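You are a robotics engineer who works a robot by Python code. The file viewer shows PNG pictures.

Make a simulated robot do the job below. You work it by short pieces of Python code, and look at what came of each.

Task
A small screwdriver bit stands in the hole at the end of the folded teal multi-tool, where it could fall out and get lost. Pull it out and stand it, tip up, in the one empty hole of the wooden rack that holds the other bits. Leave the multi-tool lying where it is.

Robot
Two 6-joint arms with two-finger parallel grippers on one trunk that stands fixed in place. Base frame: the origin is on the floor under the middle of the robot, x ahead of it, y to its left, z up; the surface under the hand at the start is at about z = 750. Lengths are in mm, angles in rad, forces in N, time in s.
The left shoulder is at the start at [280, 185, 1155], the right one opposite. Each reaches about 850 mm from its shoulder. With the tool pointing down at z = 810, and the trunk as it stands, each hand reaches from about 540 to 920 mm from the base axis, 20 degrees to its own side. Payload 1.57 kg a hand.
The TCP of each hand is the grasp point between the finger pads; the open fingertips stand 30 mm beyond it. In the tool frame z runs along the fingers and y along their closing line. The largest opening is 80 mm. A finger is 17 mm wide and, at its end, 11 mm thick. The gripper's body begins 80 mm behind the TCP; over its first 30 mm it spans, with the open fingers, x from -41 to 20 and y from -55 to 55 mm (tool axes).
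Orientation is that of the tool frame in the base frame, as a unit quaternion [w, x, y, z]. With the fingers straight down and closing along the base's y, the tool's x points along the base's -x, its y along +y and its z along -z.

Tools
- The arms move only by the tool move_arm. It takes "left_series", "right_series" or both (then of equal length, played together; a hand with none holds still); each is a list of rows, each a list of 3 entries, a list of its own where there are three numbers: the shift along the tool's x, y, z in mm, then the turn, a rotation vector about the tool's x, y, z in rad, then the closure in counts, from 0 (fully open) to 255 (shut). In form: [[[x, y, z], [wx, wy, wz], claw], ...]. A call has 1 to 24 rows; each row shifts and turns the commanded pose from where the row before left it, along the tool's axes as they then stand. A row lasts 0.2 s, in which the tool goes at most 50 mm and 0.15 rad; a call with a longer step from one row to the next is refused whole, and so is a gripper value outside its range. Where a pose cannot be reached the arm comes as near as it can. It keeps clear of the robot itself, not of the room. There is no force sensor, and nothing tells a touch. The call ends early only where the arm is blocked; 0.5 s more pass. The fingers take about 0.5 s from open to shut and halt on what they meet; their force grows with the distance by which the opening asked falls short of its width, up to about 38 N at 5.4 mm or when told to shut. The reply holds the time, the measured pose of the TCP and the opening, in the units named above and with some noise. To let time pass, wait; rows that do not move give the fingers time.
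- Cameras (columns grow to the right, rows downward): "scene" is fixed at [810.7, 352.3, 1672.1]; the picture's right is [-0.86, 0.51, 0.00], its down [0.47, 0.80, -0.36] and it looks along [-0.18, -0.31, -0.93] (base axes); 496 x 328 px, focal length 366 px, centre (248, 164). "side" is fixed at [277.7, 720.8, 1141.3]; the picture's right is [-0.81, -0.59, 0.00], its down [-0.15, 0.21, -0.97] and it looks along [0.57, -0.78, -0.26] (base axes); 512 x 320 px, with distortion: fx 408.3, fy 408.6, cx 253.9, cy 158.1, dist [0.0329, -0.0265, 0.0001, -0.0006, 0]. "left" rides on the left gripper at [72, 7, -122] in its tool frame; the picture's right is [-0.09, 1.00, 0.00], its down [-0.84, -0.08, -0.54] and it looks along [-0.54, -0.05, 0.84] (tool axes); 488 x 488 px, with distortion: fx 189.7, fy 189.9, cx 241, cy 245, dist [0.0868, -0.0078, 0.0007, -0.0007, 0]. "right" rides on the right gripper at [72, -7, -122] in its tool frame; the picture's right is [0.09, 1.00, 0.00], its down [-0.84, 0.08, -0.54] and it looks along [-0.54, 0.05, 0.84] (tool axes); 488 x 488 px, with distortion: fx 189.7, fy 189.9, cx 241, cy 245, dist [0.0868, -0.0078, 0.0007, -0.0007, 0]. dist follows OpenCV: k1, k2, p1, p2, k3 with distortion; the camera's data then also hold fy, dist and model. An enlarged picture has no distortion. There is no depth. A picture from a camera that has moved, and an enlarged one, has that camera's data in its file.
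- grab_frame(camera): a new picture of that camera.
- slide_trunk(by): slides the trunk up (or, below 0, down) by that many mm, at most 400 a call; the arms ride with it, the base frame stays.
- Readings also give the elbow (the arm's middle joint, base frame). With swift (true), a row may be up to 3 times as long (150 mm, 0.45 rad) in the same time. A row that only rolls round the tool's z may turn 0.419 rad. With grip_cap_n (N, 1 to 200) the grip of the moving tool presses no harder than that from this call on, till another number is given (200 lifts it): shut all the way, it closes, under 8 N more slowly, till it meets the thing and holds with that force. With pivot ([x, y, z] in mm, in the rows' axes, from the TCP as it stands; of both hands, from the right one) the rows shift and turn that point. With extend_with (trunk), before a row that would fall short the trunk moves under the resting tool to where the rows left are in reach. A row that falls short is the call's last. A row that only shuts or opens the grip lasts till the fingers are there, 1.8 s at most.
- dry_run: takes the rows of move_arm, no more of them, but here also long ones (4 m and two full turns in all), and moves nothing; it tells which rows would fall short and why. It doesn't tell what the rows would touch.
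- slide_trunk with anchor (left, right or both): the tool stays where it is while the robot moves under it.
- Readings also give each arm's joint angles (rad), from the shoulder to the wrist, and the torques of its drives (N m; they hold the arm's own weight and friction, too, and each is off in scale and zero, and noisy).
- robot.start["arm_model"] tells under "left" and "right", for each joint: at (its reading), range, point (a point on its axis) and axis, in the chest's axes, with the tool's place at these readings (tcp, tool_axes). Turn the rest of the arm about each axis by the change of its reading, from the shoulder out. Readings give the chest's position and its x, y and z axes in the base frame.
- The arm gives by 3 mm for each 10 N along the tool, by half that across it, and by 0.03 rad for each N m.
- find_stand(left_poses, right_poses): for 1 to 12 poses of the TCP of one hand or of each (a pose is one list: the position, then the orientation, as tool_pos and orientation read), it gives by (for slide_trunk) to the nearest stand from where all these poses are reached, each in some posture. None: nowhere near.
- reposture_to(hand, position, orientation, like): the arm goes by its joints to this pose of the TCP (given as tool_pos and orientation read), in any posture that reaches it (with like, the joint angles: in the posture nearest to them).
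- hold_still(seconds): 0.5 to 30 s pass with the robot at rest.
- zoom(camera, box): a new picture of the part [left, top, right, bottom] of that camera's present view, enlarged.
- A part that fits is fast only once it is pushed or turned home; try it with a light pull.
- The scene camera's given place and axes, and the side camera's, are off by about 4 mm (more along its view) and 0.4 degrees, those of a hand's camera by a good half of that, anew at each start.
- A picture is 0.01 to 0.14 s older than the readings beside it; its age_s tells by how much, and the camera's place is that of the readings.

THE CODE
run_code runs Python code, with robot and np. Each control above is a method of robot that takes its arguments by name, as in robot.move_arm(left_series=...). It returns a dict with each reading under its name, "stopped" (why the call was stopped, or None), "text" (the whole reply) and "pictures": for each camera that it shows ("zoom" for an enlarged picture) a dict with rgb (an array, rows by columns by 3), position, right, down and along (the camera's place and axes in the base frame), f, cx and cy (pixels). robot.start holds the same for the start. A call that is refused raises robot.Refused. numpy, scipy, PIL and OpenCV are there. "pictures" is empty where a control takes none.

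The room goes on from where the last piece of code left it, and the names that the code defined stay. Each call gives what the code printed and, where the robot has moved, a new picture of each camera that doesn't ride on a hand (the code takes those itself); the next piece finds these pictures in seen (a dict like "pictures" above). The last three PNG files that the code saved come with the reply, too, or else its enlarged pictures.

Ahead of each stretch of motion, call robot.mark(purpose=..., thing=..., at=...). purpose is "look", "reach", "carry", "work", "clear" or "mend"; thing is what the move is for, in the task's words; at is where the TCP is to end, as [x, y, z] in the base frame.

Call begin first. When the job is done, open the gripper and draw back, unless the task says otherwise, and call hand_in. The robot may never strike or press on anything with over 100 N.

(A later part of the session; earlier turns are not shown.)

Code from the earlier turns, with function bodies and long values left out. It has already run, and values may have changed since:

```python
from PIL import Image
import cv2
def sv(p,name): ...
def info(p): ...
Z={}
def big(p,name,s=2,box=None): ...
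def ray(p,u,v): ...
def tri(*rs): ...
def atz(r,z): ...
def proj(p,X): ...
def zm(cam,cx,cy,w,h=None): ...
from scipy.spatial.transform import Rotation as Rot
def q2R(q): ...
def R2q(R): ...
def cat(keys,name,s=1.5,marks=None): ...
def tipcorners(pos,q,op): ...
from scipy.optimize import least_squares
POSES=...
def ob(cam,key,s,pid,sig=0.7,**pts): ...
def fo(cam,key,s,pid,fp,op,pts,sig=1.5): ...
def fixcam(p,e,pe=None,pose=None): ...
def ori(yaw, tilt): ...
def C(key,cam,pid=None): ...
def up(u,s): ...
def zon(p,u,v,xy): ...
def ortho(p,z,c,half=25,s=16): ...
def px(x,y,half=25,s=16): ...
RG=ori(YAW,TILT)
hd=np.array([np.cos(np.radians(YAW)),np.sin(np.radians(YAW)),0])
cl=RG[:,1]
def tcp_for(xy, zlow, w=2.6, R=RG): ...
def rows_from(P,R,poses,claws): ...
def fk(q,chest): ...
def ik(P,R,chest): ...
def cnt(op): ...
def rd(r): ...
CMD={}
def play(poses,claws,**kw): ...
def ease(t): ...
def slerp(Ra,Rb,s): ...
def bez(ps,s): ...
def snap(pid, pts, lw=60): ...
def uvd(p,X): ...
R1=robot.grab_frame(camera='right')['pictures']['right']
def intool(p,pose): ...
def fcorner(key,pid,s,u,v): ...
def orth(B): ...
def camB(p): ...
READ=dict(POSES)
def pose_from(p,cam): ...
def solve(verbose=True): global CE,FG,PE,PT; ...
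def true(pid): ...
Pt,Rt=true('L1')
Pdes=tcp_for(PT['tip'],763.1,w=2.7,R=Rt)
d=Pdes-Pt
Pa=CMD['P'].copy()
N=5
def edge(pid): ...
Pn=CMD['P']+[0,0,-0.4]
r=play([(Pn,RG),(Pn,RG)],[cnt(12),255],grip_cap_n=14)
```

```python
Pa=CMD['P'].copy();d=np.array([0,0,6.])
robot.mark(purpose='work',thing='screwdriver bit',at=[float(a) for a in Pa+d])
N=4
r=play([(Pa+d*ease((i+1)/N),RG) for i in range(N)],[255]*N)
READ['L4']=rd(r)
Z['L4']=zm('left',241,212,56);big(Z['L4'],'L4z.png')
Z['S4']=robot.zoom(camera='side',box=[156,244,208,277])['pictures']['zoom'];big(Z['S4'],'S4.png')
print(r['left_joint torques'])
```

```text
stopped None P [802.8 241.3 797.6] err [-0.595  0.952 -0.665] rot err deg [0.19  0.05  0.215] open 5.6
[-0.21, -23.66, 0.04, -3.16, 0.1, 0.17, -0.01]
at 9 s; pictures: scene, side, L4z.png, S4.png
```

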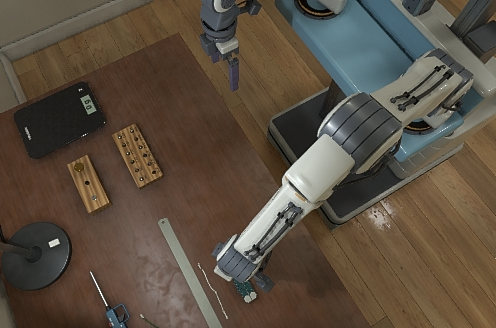

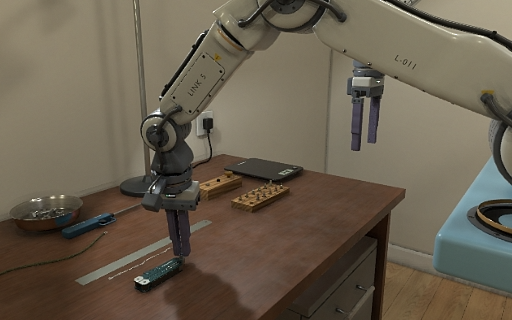

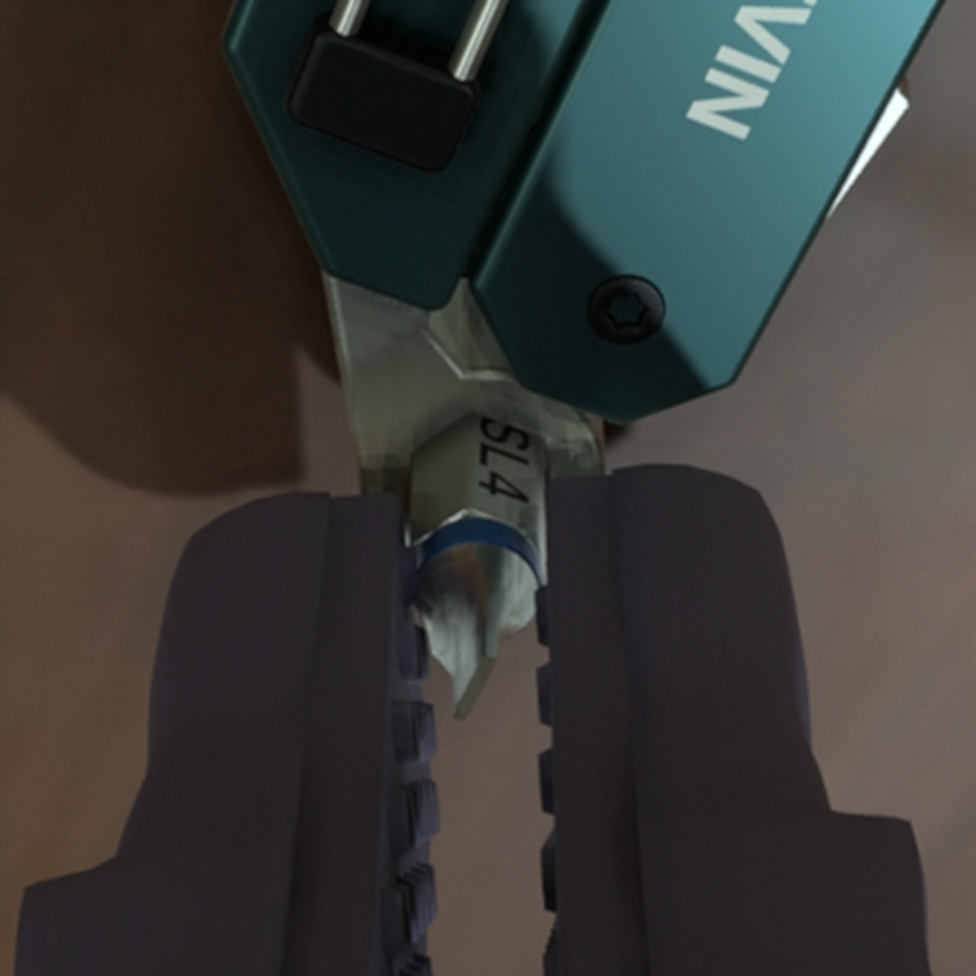

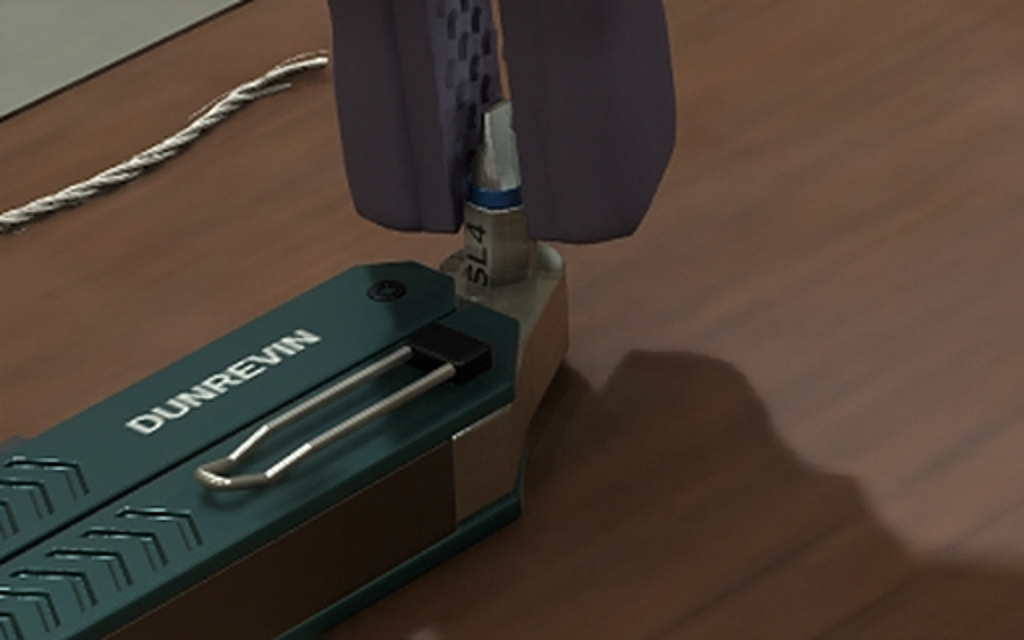

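```python
Pt,Rt=true('L2')
off=Pt-(READ['L2'][0])
dxy=(PT['hole']-PT['tip'])[:2]
Pa=CMD['P'].copy()
Pgr=Pa-[0,0,6]          # command at the grasp, bit's foot at tip-25
foot0=PT['tip'][2]-25
Pend=Pgr+np.r_[dxy,PT['hole'][2]+7-foot0]
print(Pgr,Pend)
robot.mark(purpose='carry',thing='screwdriver bit',at=[float(a) for a in Pend])
poses=[(Pa+[0,0,z],RG) for z in (1.5,4.5,8.5,14)]
Pb=poses[-1][0]
ctrl=[Pb,Pb+[0,0,45],Pend+[0,0,45],Pend]
N=15
for i in range(N):
    t=(i+1)/N; s=0.35*(1-(1-t)**2)*(1-t)+ (t if True else 0)*0 + ease(t)*(1-0.0)*0  # placeholder, replaced below
ts=np.linspace(0,1,400);pts=np.array([bez(ctrl,t) for t in ts]);arc=np.r_[0,np.cumsum(np.linalg.norm(np.diff(pts,axis=0),axis=1))]
w=np.array([8,12,18,24,30,33,34,34,32,28,22,16,10,6,3.]);cs=np.cumsum(w)/w.sum()*arc[-1]
poses+=[(bez(ctrl,np.interp(c,arc,ts)),RG) for c in cs]
for p,_ in poses: print(p-Pgr)
print(robot.dry_run(left_series=rows_from(CMD['P'],CMD['R'],poses,[255]*len(poses)))['text'])
r=play(poses,[255]*len(poses))
READ['L5']=rd(r)
Z['L5']=zm('left',241,206,56);big(Z['L5'],'L5z.png')
Z['S5']=robot.zoom(camera='side',box=[226,180,278,213])['pictures']['zoom'];big(Z['S5'],'S5.png')
u=uvd(R1,PT['hole']+[0,0,10])
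Z['R5']=zm('right',u[0],u[1],50);big(Z['R5'],'R5z.png')
```

```text
[803.395 240.348 792.265] [857.643 -54.256 817.754]
[0.  0.  7.5]
[ 0.   0.  10.5]
[ 0.   0.  14.5]
[ 0.  0. 20.]
[ 0.538 -2.923 27.51 ]
[  2.311 -12.548  34.941]
[  5.425 -29.464  41.808]
[  9.775 -53.087  47.643]
[ 15.309 -83.137  52.275]
[  21.442 -116.446   55.253]
[  27.781 -150.874   56.552]
[  34.125 -185.323   56.183]
[  40.083 -217.683   54.117]
[  45.264 -245.819   50.438]
[  49.269 -267.567   45.504]
[  52.054 -282.692   39.634]
[  53.573 -290.94    33.725]
[  54.162 -294.138   28.531]
[  54.247 -294.604   25.489]
every row is in reach
stopped None P [855.9 -55.2 817.2] err [-1.743 -0.944 -0.554] rot err deg [0.19  0.05  0.215] open 5.6
at 14 s; pictures: scene, side, L5z.png, S5.png, R5z.png
```

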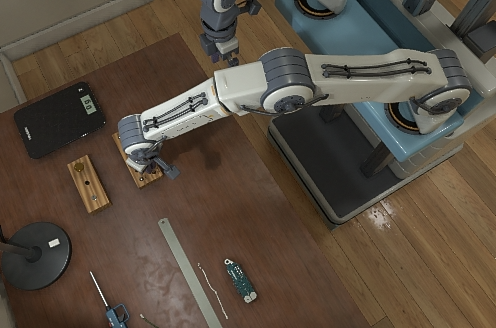

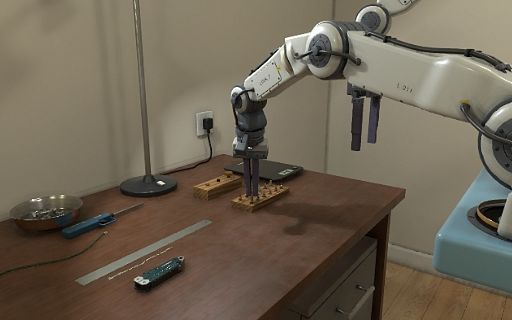

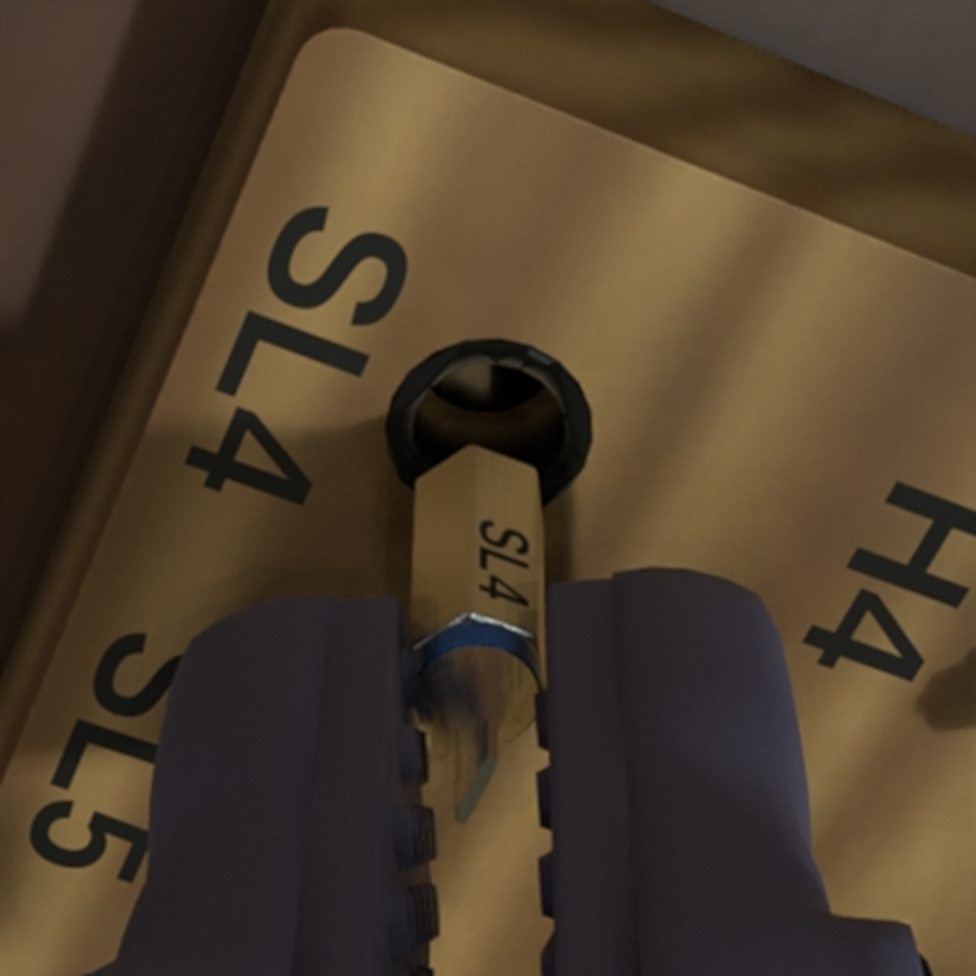

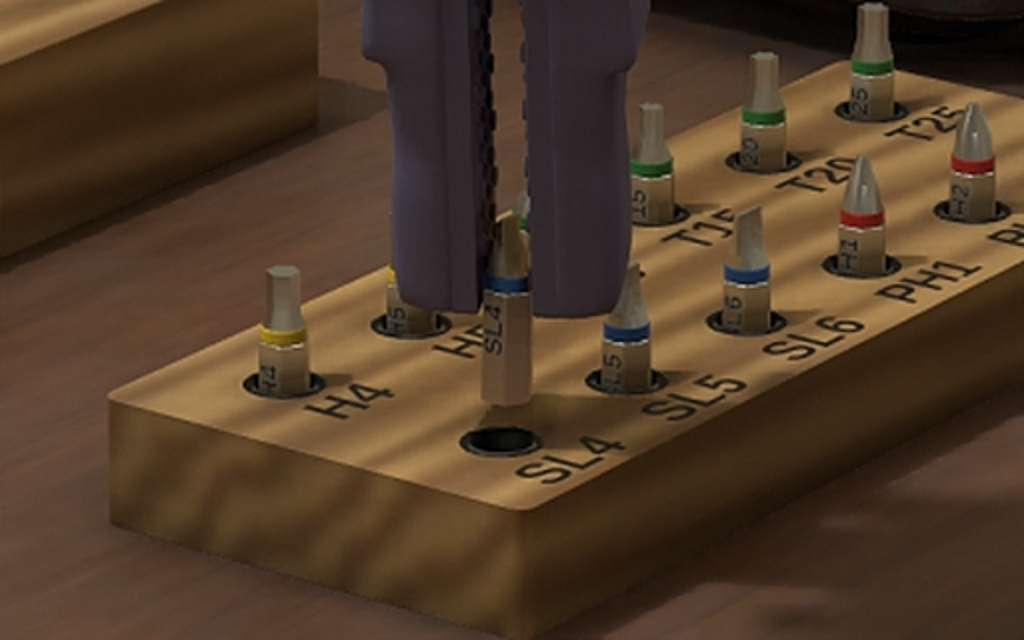

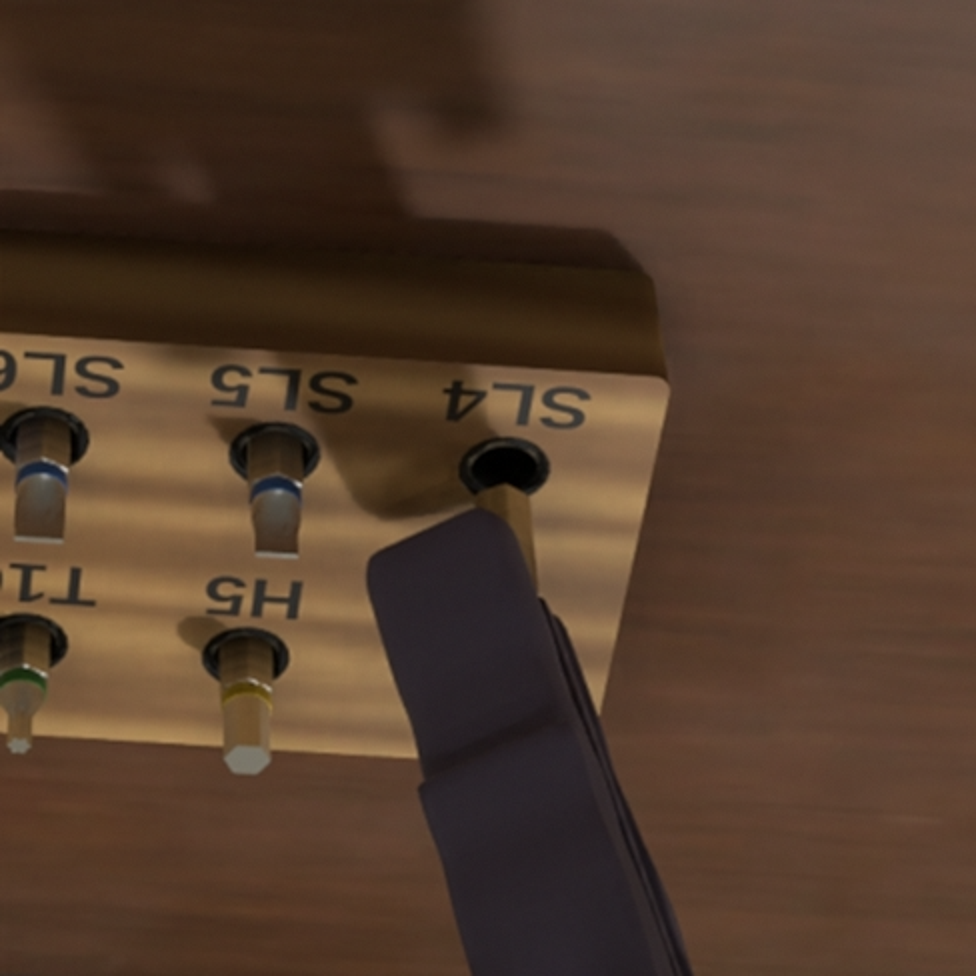

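```python
Z['S5b']=robot.zoom(camera='side',box=[240,188,262,207])['pictures']['zoom']
u=uvd(R1,PT['hole']+[0,0,5]);Z['R5b']=zm('right',u[0],u[1],24)
Z['L5b']=zm('left',241,206,32)
POSES['L5']=pose_from(Z['L5'],'left');PE['L5']=np.zeros(6)
def crop(key,box,s,name,gam=0.7):
    im=np.asarray(Z[key]['rgb']).astype(float)[box[1]:box[3],box[0]:box[2]]
    im=(255*(im/255)**gam).clip(0,255).astype(np.uint8)
    Image.fromarray(cv2.resize(im,None,fx=s,fy=s,interpolation=cv2.INTER_CUBIC)).save(name)
for k in('S5b','R5b','L5b'): print(k,info(Z[k]))
crop('S5b',(160,0,360,320),3,'S5b.png');crop('R5b',(0,0,488,488),2,'R5b.png');crop('L5b',(0,0,488,488),2,'L5b.png')
```

```text
S5b {'position': array([ 277.7,  720.8, 1141.3]), 'right': array([-0.808, -0.589,  0.   ]), 'down': array([-0.152,  0.209, -0.966]), 'along': array([ 0.569, -0.78 , -0.259]), 'f': 6459.4, 'cx': 302.0, 'cy': -462.8, 'age_s': 0.095}
R5b {'position': array([ 527.6, -122.9, 1090.6]), 'right': array([-0.091,  0.996,  0.   ]), 'down': array([0.837, 0.077, 0.541]), 'along': array([ 0.539,  0.05 , -0.841]), 'f': 3282.5, 'cx': -14.2, 'cy': -562.6, 'age_s': 0.086}
L5b {'position': array([816.8,  30. , 923.2]), 'right': array([0.921, 0.39 , 0.017]), 'down': array([ 0.272, -0.671,  0.69 ]), 'along': array([ 0.28 , -0.63 , -0.724]), 'f': 2900.9, 'cx': 243.9, 'cy': 836.3, 'age_s': 0.094}
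at 14 s; pictures: S5b.png, R5b.png, L5b.png
```

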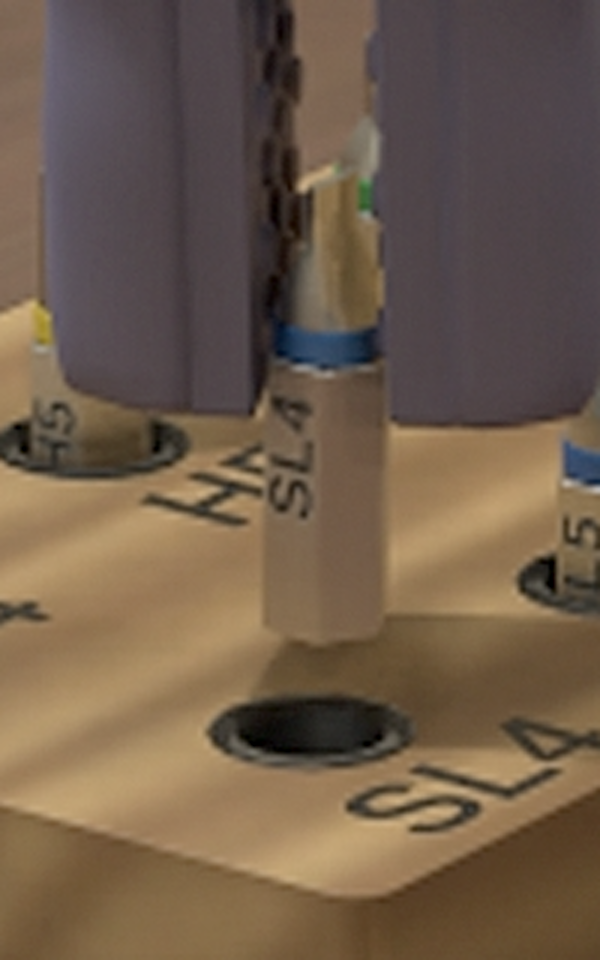

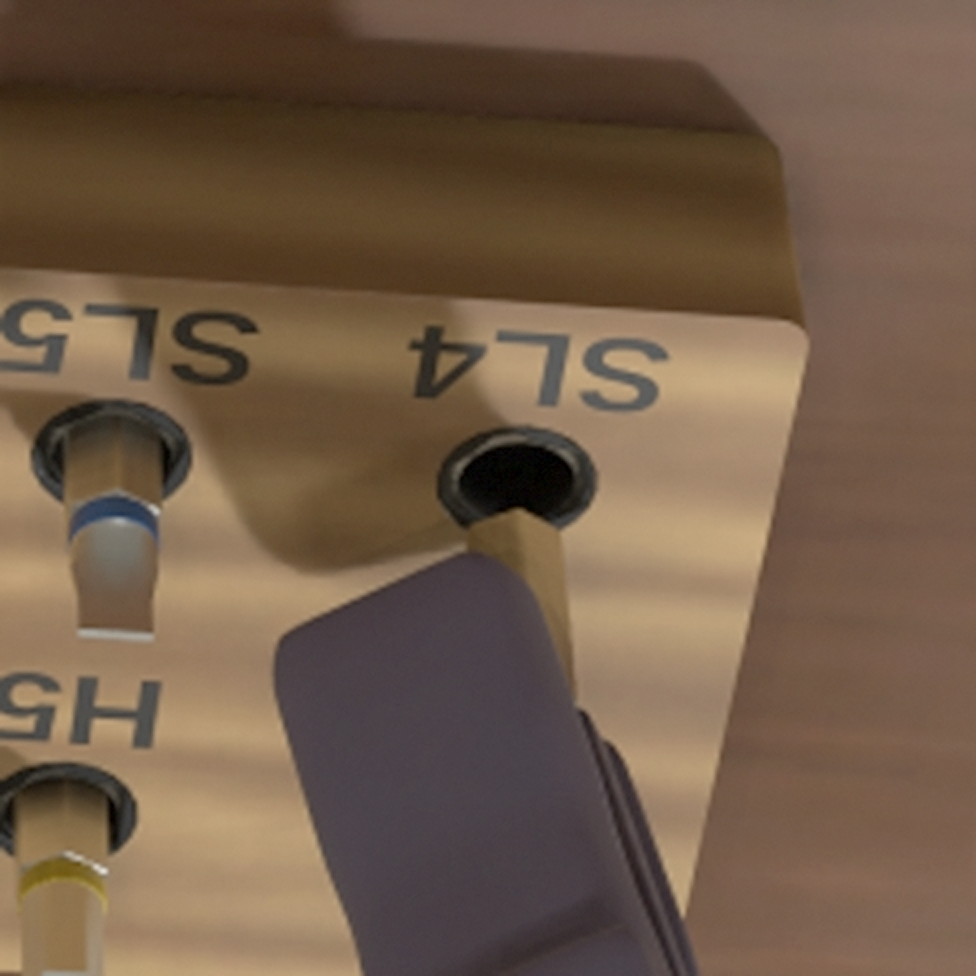

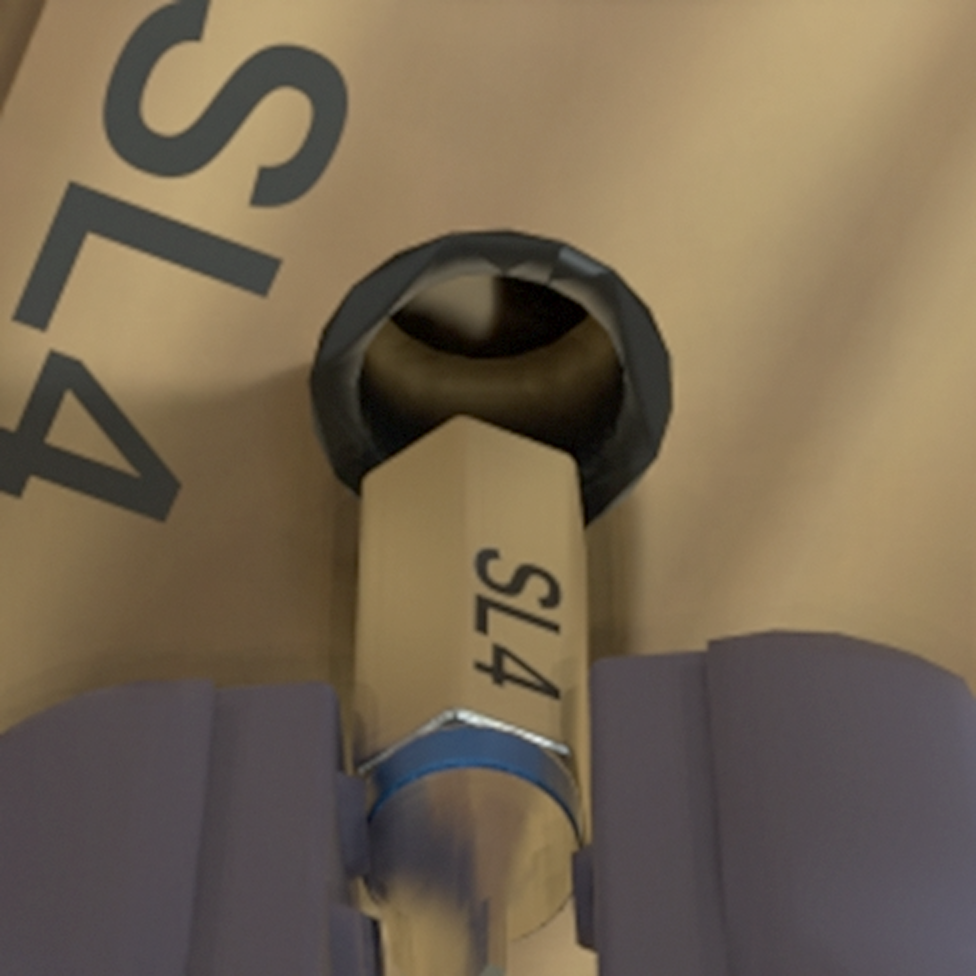

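```python
H=PT['hole'].copy()
def anchored(key,cam,pid,uv):
    q=C(key,cam,pid);o,d=ray(q,*uv);v=H-o
    q['position']=o+(v-(v@d)*d);print(key,'shift',q['position']-o);return q
sS=lambda u,v:(up(u,3)+160,up(v,3)); s2=lambda u,v:(up(u,2),up(v,2))
qS=anchored('S5b','side',None,sS(311.5,731.5));qR=anchored('R5b','right','R1',s2(517.5,482));qL=anchored('L5b','left','L5',s2(491,384))
print('ring top check',proj(qL,H-5.75*hd)*2,proj(qL,H+5.75*cl)*2,proj(qL,H-5.75*cl)*2, proj(qR,H-[5.75,0,0])*2,proj(qR,H+[0,5.75,0])*2)
obs=[(qL,s2(461,414),120,0,1.5),(qL,s2(364,476),180,0,1.5),(qL,s2(575,457),60,0,1.5),
     (qL,s2(456,709),120,1,2),
     (qS,sS(264,632),60,0,.7),(qS,sS(318,645),120,0,1),(qS,sS(383,634),180,0,.7),(qS,sS(322,370),120,1,1.2),(qS,sS(325,180),None,2,.8),
     (qR,s2(522,507),180,0,1),(qR,s2(468,528),240,0,1),(qR,s2(563,531),120,0,1)]
q5=dict(qL);z5=Z['L5'];q5.update(f=z5['f'],cx=z5['cx'],cy=z5['cy'],rgb=z5['rgb'])
obs.append((q5,s2(475,789),None,2,1))
def bitpt(x,a,lv):
    R=Rot.from_rotvec(x[3:6]).as_matrix();rad=0 if a is None else 3.62;a=np.radians(a or 0)
    return H+x[:3]+R@np.array([rad*np.cos(a),rad*np.sin(a),[0,x[6]-10.6,x[6]][lv]])
def rs(x): return np.concatenate([(proj(q,bitpt(x,a,lv))-uv)/sg for q,uv,a,lv,sg in obs])
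s=least_squares(rs,[0,0,6,0,0,0,25]);print(s.x[:3],np.degrees(s.x[3:6]),s.x[6],s.cost);print(s.fun.reshape(-1,2))
print(np.sqrt(np.diag(np.linalg.inv(s.jac.T@s.jac))))
BX=s.x.copy()
```

```text
S5b shift [ 0.008 -0.105  0.232]
R5b shift [-0.014 -0.102 -0.036]
L5b shift [ 1.834 -0.973  0.991]
ring top check [474.35  214.014] [679.599 368.157] [301.986 398.796] [528.54  421.816] [600.107 487.092]
[-0.192 -0.987  6.16 ] [-0.557 -1.285 -0.285] 25.349792744358204 44.33738558502052
[[-0.102 -0.972]
 [-0.555 -0.166]
 [-0.433 -0.805]
 [ 0.342 -5.082]
 [-0.698 -2.13 ]
 [-0.291 -0.526]
 [-1.486 -0.061]
 [-0.557  3.546]
 [ 2.176 -4.123]
 [-2.449  0.637]
 [-0.29  -1.667]
 [-1.873 -0.26 ]
 [ 1.338  1.937]]
[0.057 0.06  0.066 0.007 0.005 0.016 0.161]
at 14 s; pictures: none, as the robot has not moved
```

```python
qL=anchored('L5b','left','L5',s2(491,393.5))
print(proj(qL,H-5.54*hd)*2)
q5=dict(qL);q5.update(f=z5['f'],cx=z5['cx'],cy=z5['cy'])
obs=[(qL if i<4 else (q5 if i==12 else o[0]),)+o[1:] for i,o in enumerate(obs)]
def bitpt(x,a,lv):
    R=Rot.from_rotvec(x[3:6]).as_matrix();rad=0 if a is None else 3.62;a=np.radians(a or 0)
    return H+x[:3]+R@np.array([rad*np.cos(a),rad*np.sin(a),[0,x[7],x[6]][lv]])
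s=least_squares(rs,[0,0,6,0,0,0,25,15]);print(s.x[:3],np.degrees(s.x[3:6]),s.x[6:],s.cost);print(s.fun.reshape(-1,2))
print(np.sqrt(np.diag(np.linalg.inv(s.jac.T@s.jac))))
BX=s.x.copy()
```

```text
L5b shift [ 1.741 -0.749  0.848]
[474.958 230.111]
[-0.278 -0.764  6.174] [-0.742 -1.414  0.406] [24.946 15.635] 10.304431681148921
[[-0.499 -0.02 ]
 [-0.666  1.17 ]
 [-0.606 -0.202]
 [-0.165 -0.261]
 [-1.121 -1.323]
 [-0.42   0.008]
 [-1.82   0.517]
 [-0.615 -0.271]
 [ 1.645 -0.35 ]
 [-1.04   0.308]
 [ 1.246 -1.707]
 [-0.271 -0.809]
 [ 1.206 -0.417]]
[0.057 0.06  0.066 0.007 0.005 0.016 0.176 0.194]
at 14 s; pictures: none, as the robot has not moved
```

```python
Pa,Ra=CMD['P'].copy(),CMD['R'].copy()
foot_tool=np.array([8.25,0,30])+Ra.T@(2.7*hd+np.array([0,0,-12.7]))
rv=-np.r_[BX[3:5],0]*0.9
Rn=Rot.from_rotvec(rv).as_matrix()@Ra
Fa=Pa+Ra@foot_tool;dF=np.array([-BX[0],-BX[1],-4.9])
N=4;poses=[]
for i in range(N):
    s_=ease((i+1)/N);R=slerp(Ra,Rn,s_);poses.append((Fa+dF*s_-R@foot_tool,R))
robot.mark(purpose='carry',thing='screwdriver bit',at=[float(a) for a in poses[-1][0]])
r=play(poses,[255]*N)
READ['L6']=rd(r)
print('foot moved (reading)',READ['L6'][0]+READ['L6'][1]@foot_tool-READ['L5'][0]-READ['L5'][1]@foot_tool)
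def three(t):
    Z['S'+t]=robot.zoom(camera='side',box=[240,188,262,207])['pictures']['zoom']
    u=uvd(R1,PT['hole']+[0,0,5]);Z['R'+t]=zm('right',u[0],u[1],24)
    Z['L'+t]=zm('left',241,206,32)
    POSES['L'+t]=pose_from(Z['L'+t],'left');PE['L'+t]=np.zeros(6)
    crop('S'+t,(160,0,360,320),3,'S.png');crop('R'+t,(0,0,488,488),2,'R.png');crop('L'+t,(0,0,488,488),2,'L.png')
three('6')
```

```text
stopped None P [856.9 -55.9 809.2] err [-1.991 -1.898 -3.647] rot err deg [ 0.028 -0.184  0.109] open 5.6
foot moved (reading) [ 0.206 -0.316 -7.994]
at 15 s; pictures: scene, side, S.png, R.png, L.png
```

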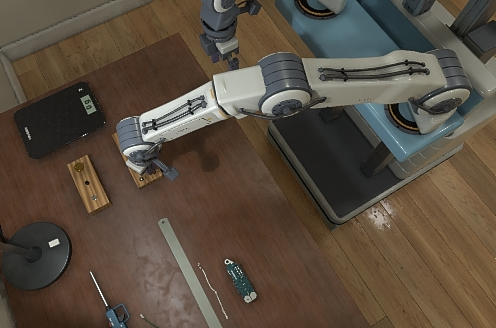

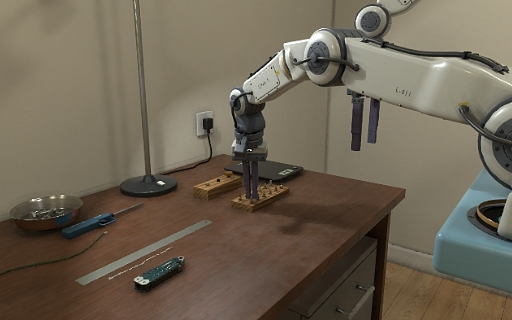

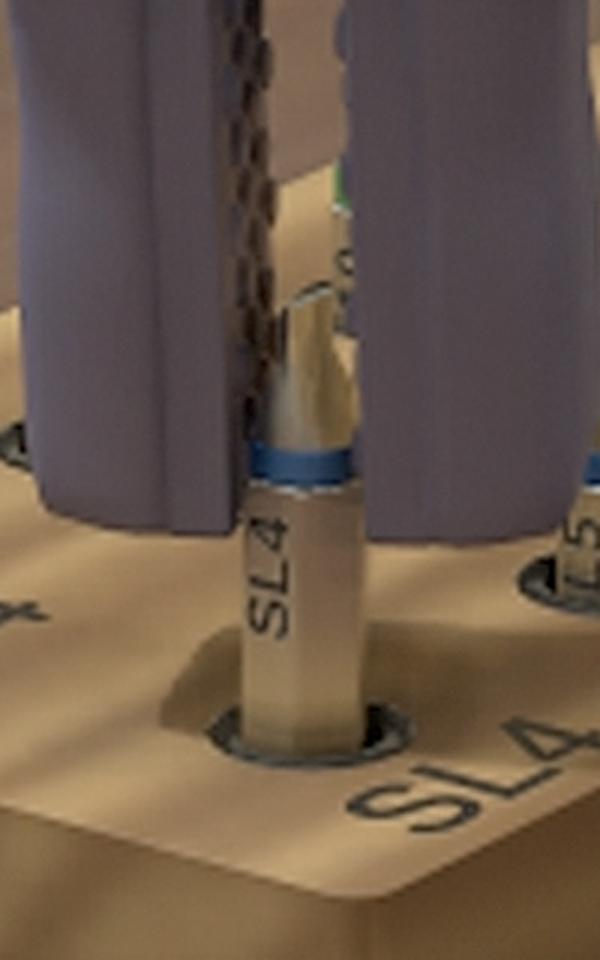

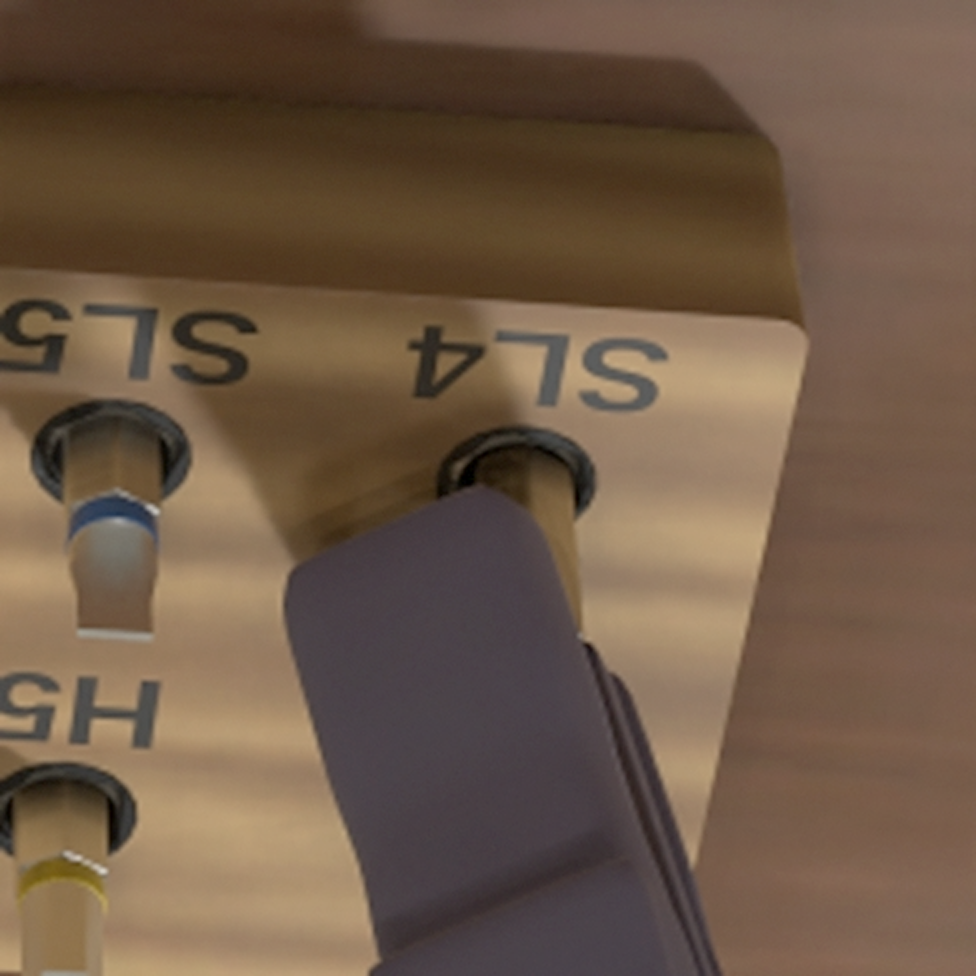

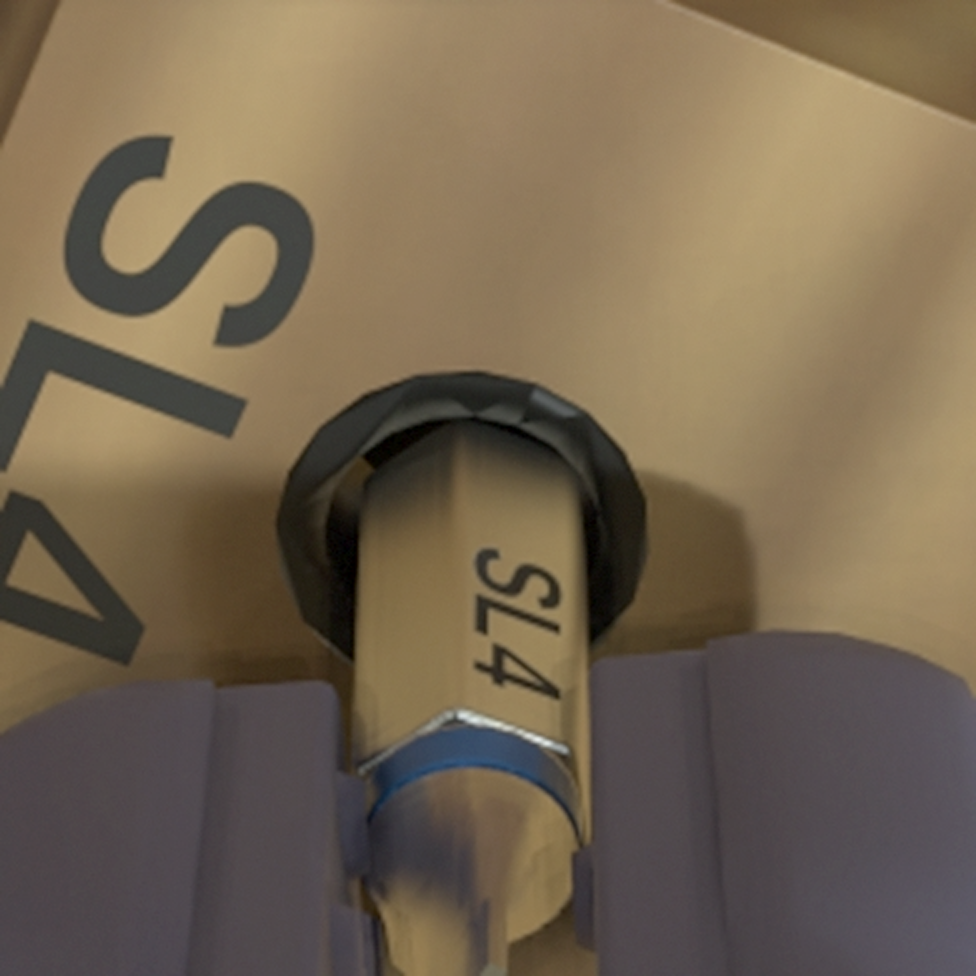

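```python
print(r['text'])
Pa,Ra=CMD['P'].copy(),CMD['R'].copy();d=np.array([-0.2,-0.35,-6.5])
robot.mark(purpose='carry',thing='screwdriver bit',at=[float(a) for a in Pa+d])
N=5
r=play([(Pa+d*ease((i+1)/N),Ra) for i in range(N)],[255]*N)
READ['L7']=rd(r);print(READ['L7'][0]-READ['L6'][0],r['left_joint torques'])
three('7')
```

```text
clock: 14.7
left_tool_pos: [856.9, -55.9, 809.2]
left_orientation: [0.071, 0.512, 0.855, -0.049]
left_opening: 5.6
left_joint angles: [-0.349, 1.215, 0.0, 0.813, 0.147, 0.995, -0.803]
left_joint torques: [-0.01, -25.69, -0.03, -4.12, 0.07, 0.09, 0.01]
left_elbow: [580.7, 76.0, 1130.1]
right_tool_pos: [599.4, -115.9, 968.2]
right_orientation: [0.0, 0.001, 1.0, 0.0]
right_opening: 79.9
right_joint angles: [-0.213, 0.162, 0.0, 2.159, 0.0, 0.822, 0.213]
right_joint torques: [-0.72, -8.55, -0.84, -4.52, 0.15, 0.03, -0.1]
right_elbow: [368.3, -165.6, 1366.5]
left joints allow a turn about the tool's z of: [2.094, -3.665]
trunk travel left (down, up): [-640.0, 350.0]
chest position: [280.6, 1.0, 1048.0]
chest axes: [[1.0, 0.0, -0.0001], [0.0, 1.0, 0.0], [0.0001, 0.0, 1.0]]
stopped None P [857.8 -55.2 805.6] err [-0.891 -0.848 -0.747] rot err deg [ 0.028 -0.184  0.109] open 5.6
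[ 0.9  0.7 -3.6] [-0.22, -25.77, -0.03, -4.1, 0.12, -0.04, -0.04]
at 16 s; pictures: scene, side, S.png, R.png, L.png
```

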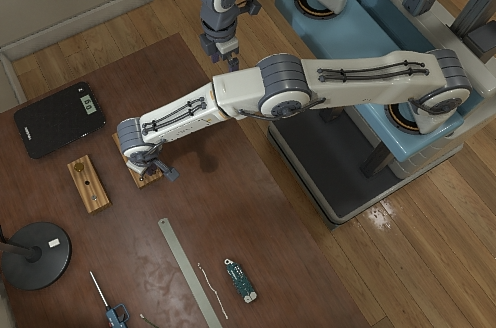

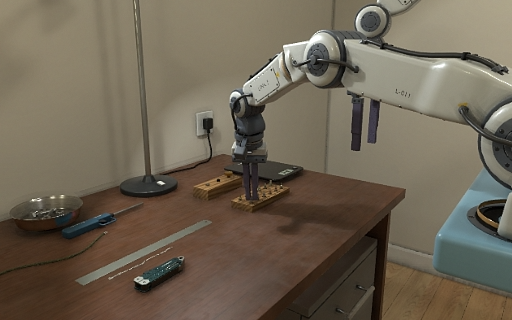

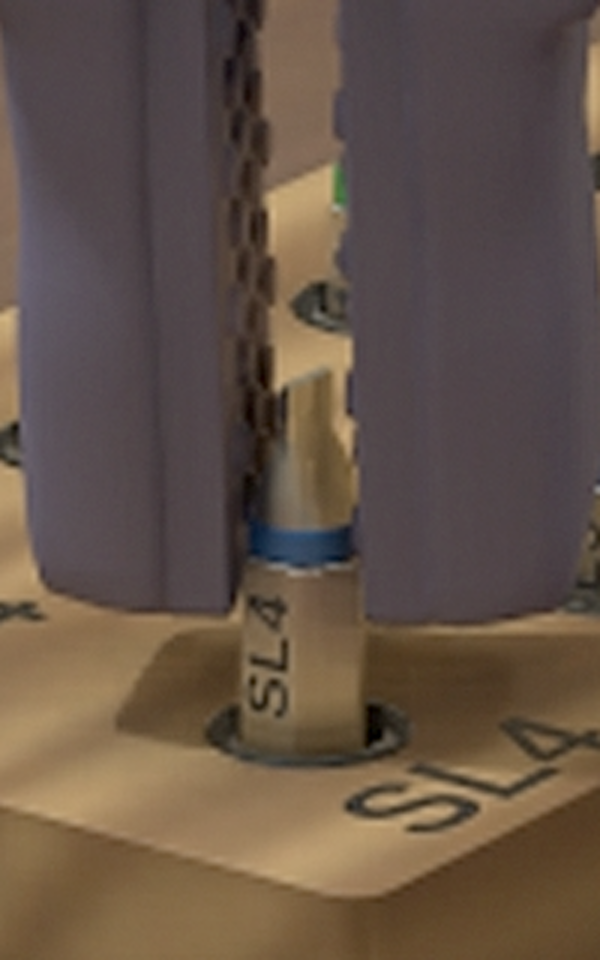

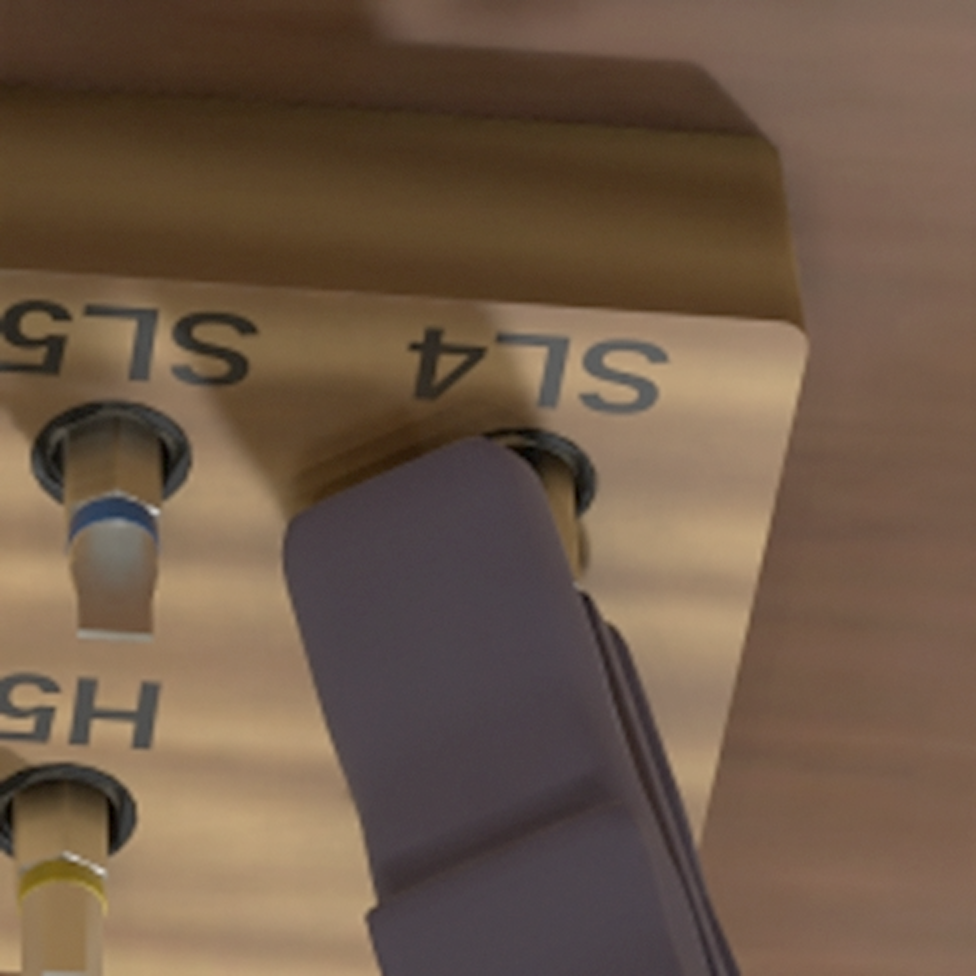

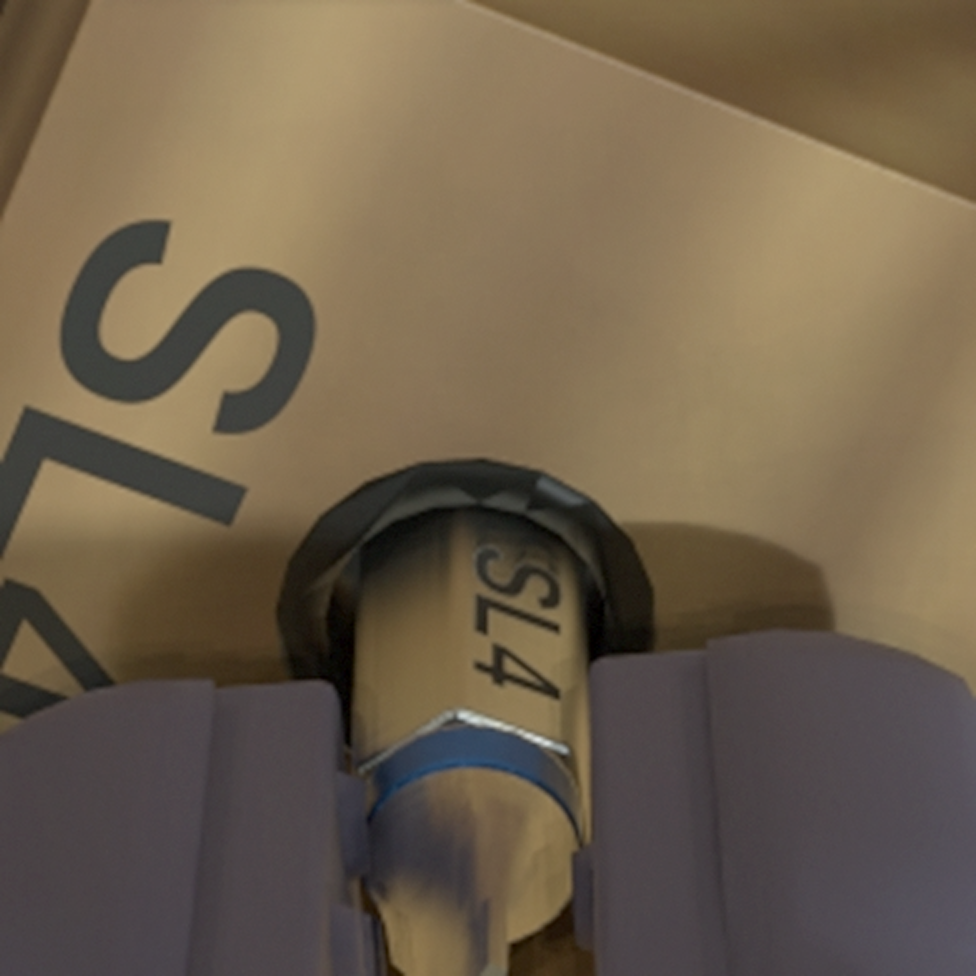

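```python
Pa,Ra=CMD['P'].copy(),CMD['R'].copy();d=np.array([-0.2,-0.3,-3.6])
robot.mark(purpose='carry',thing='screwdriver bit',at=[float(a) for a in Pa+d])
N=3
r=play([(Pa+d*ease((i+1)/N),Ra) for i in range(N)],[255]*N)
READ['L8']=rd(r);print(READ['L8'][0]-READ['L7'][0],r['left_joint torques'])
three('8')
```

```text
stopped None P [857.2 -54.6 802.8] err [-1.291  0.052  0.053] rot err deg [-0.039 -0.276  0.212] open 5.6
[-0.6  0.6 -2.8] [-1.15, -25.03, -0.01, -3.11, 0.15, 0.14, 0.04]
at 17 s; pictures: scene, side, S.png, R.png, L.png
```

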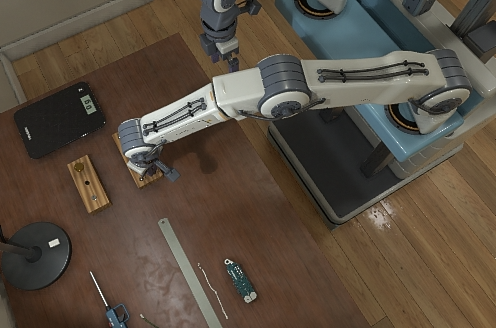

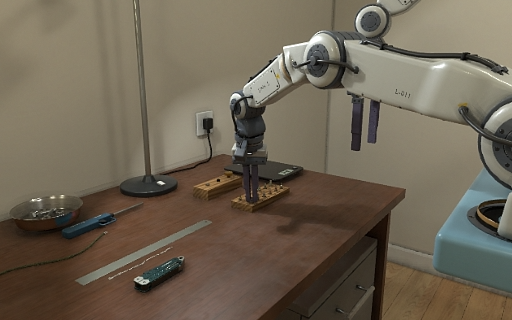

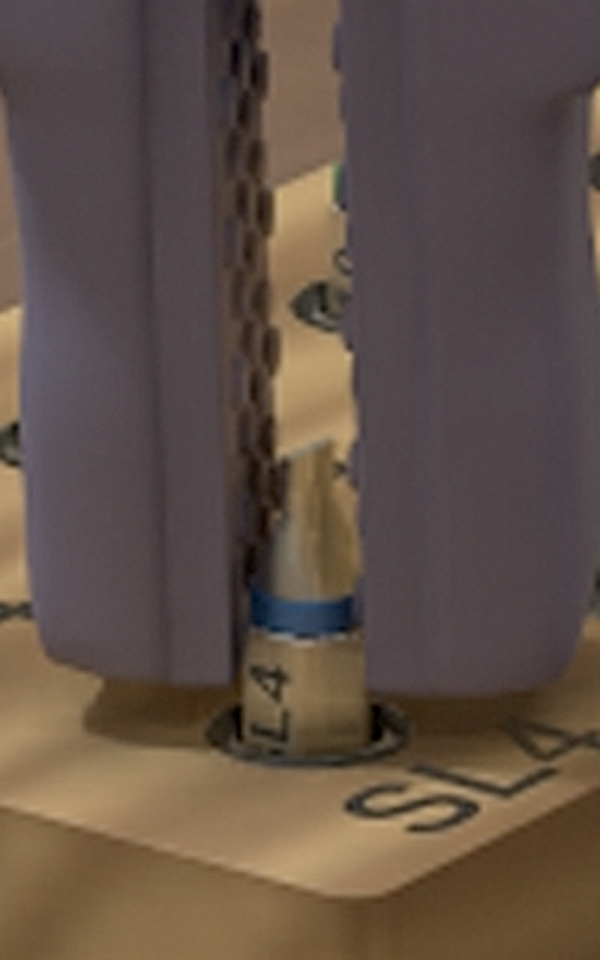

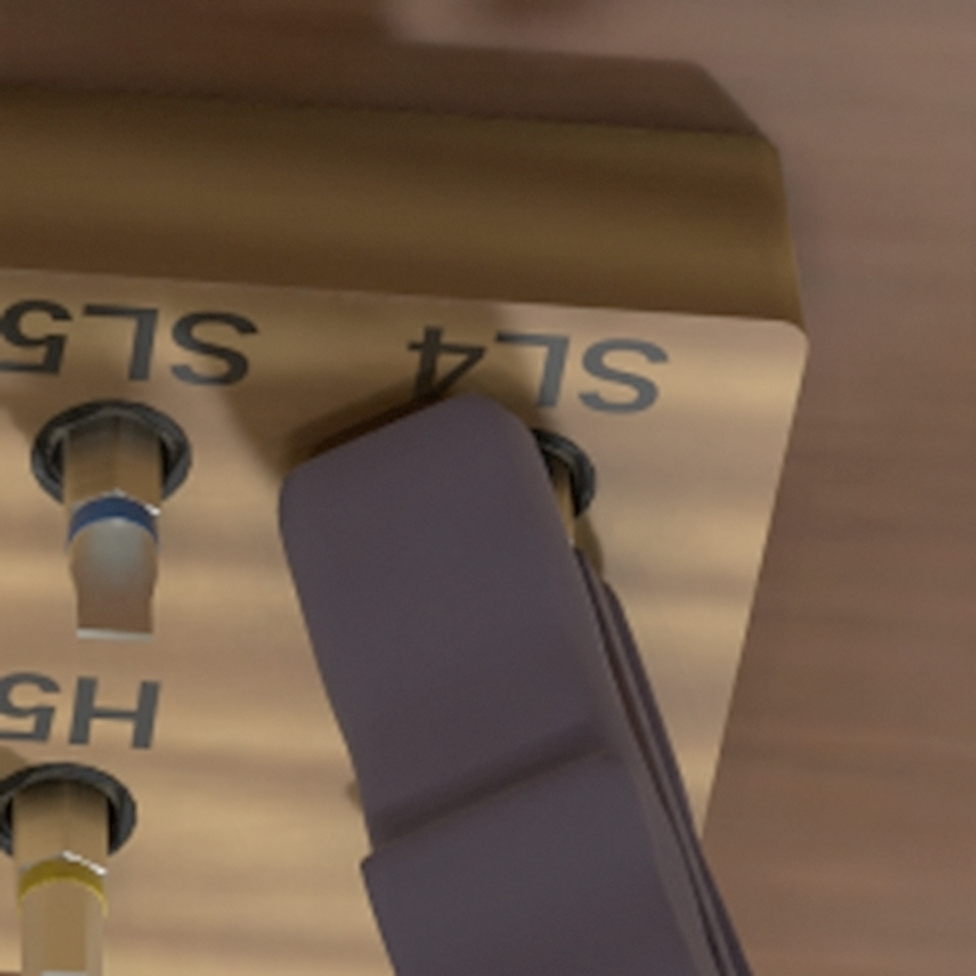

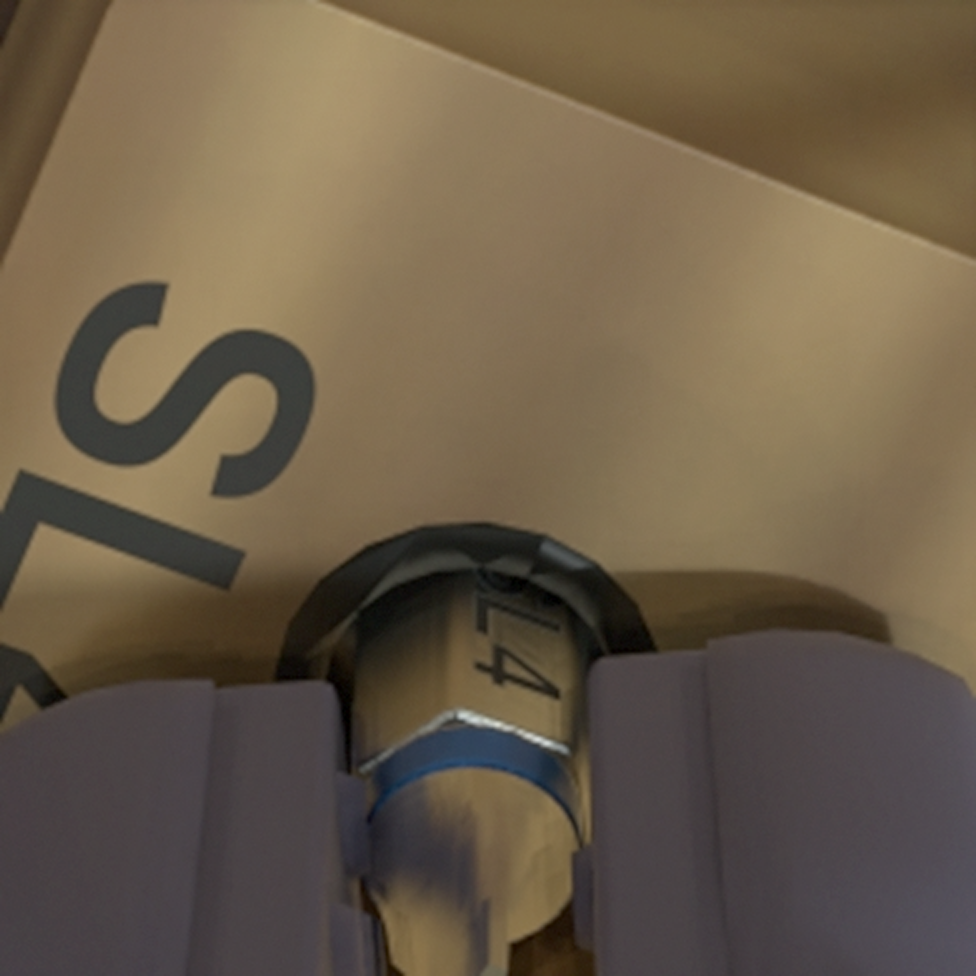

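```python
Pa,Ra=CMD['P'].copy(),CMD['R'].copy()
Pend=Pa+[-90,60,140]
robot.mark(purpose='clear',thing='screwdriver bit',at=[float(a) for a in Pend])
poses=[(Pa,Ra),(Pa,Ra)];claws=[cnt(18),cnt(18)]
for z in (3,10,20,34): poses.append((Pa+[0,0,z],Ra));claws.append(cnt(18))
Pb=poses[-1][0];ctrl=[Pb,Pb+[0,0,55],Pend]
w=np.array([20,26,28,27,22,15,8,3.]);cs=np.cumsum(w)/w.sum()
for c in cs: poses.append((bez(ctrl,c),Ra));claws.append(cnt(18)*(1-c))
r=play(poses,claws)
Z['F1']=robot.zoom(camera='side',box=[222,170,296,216])['pictures']['zoom'];big(Z['F1'],'F1.png')
Z['F2']=robot.zoom(camera='scene',box=[205,245,285,315])['pictures']['zoom']
Z['F3']=robot.zoom(camera='side',box=[125,240,195,300])['pictures']['zoom']
cat(['s1','F2','F3'],'F2.png',1.0)
Z['F4']=zm('right',231,295,100);big(Z['F4'],'F4.png')
```

```text
stopped None P [768.1   5.4 942.1] err [-0.391  0.052 -0.647] rot err deg [0.255 0.214 0.184] open 79.1
at 21 s; pictures: scene, side, F1.png, F2.png, F4.png
```

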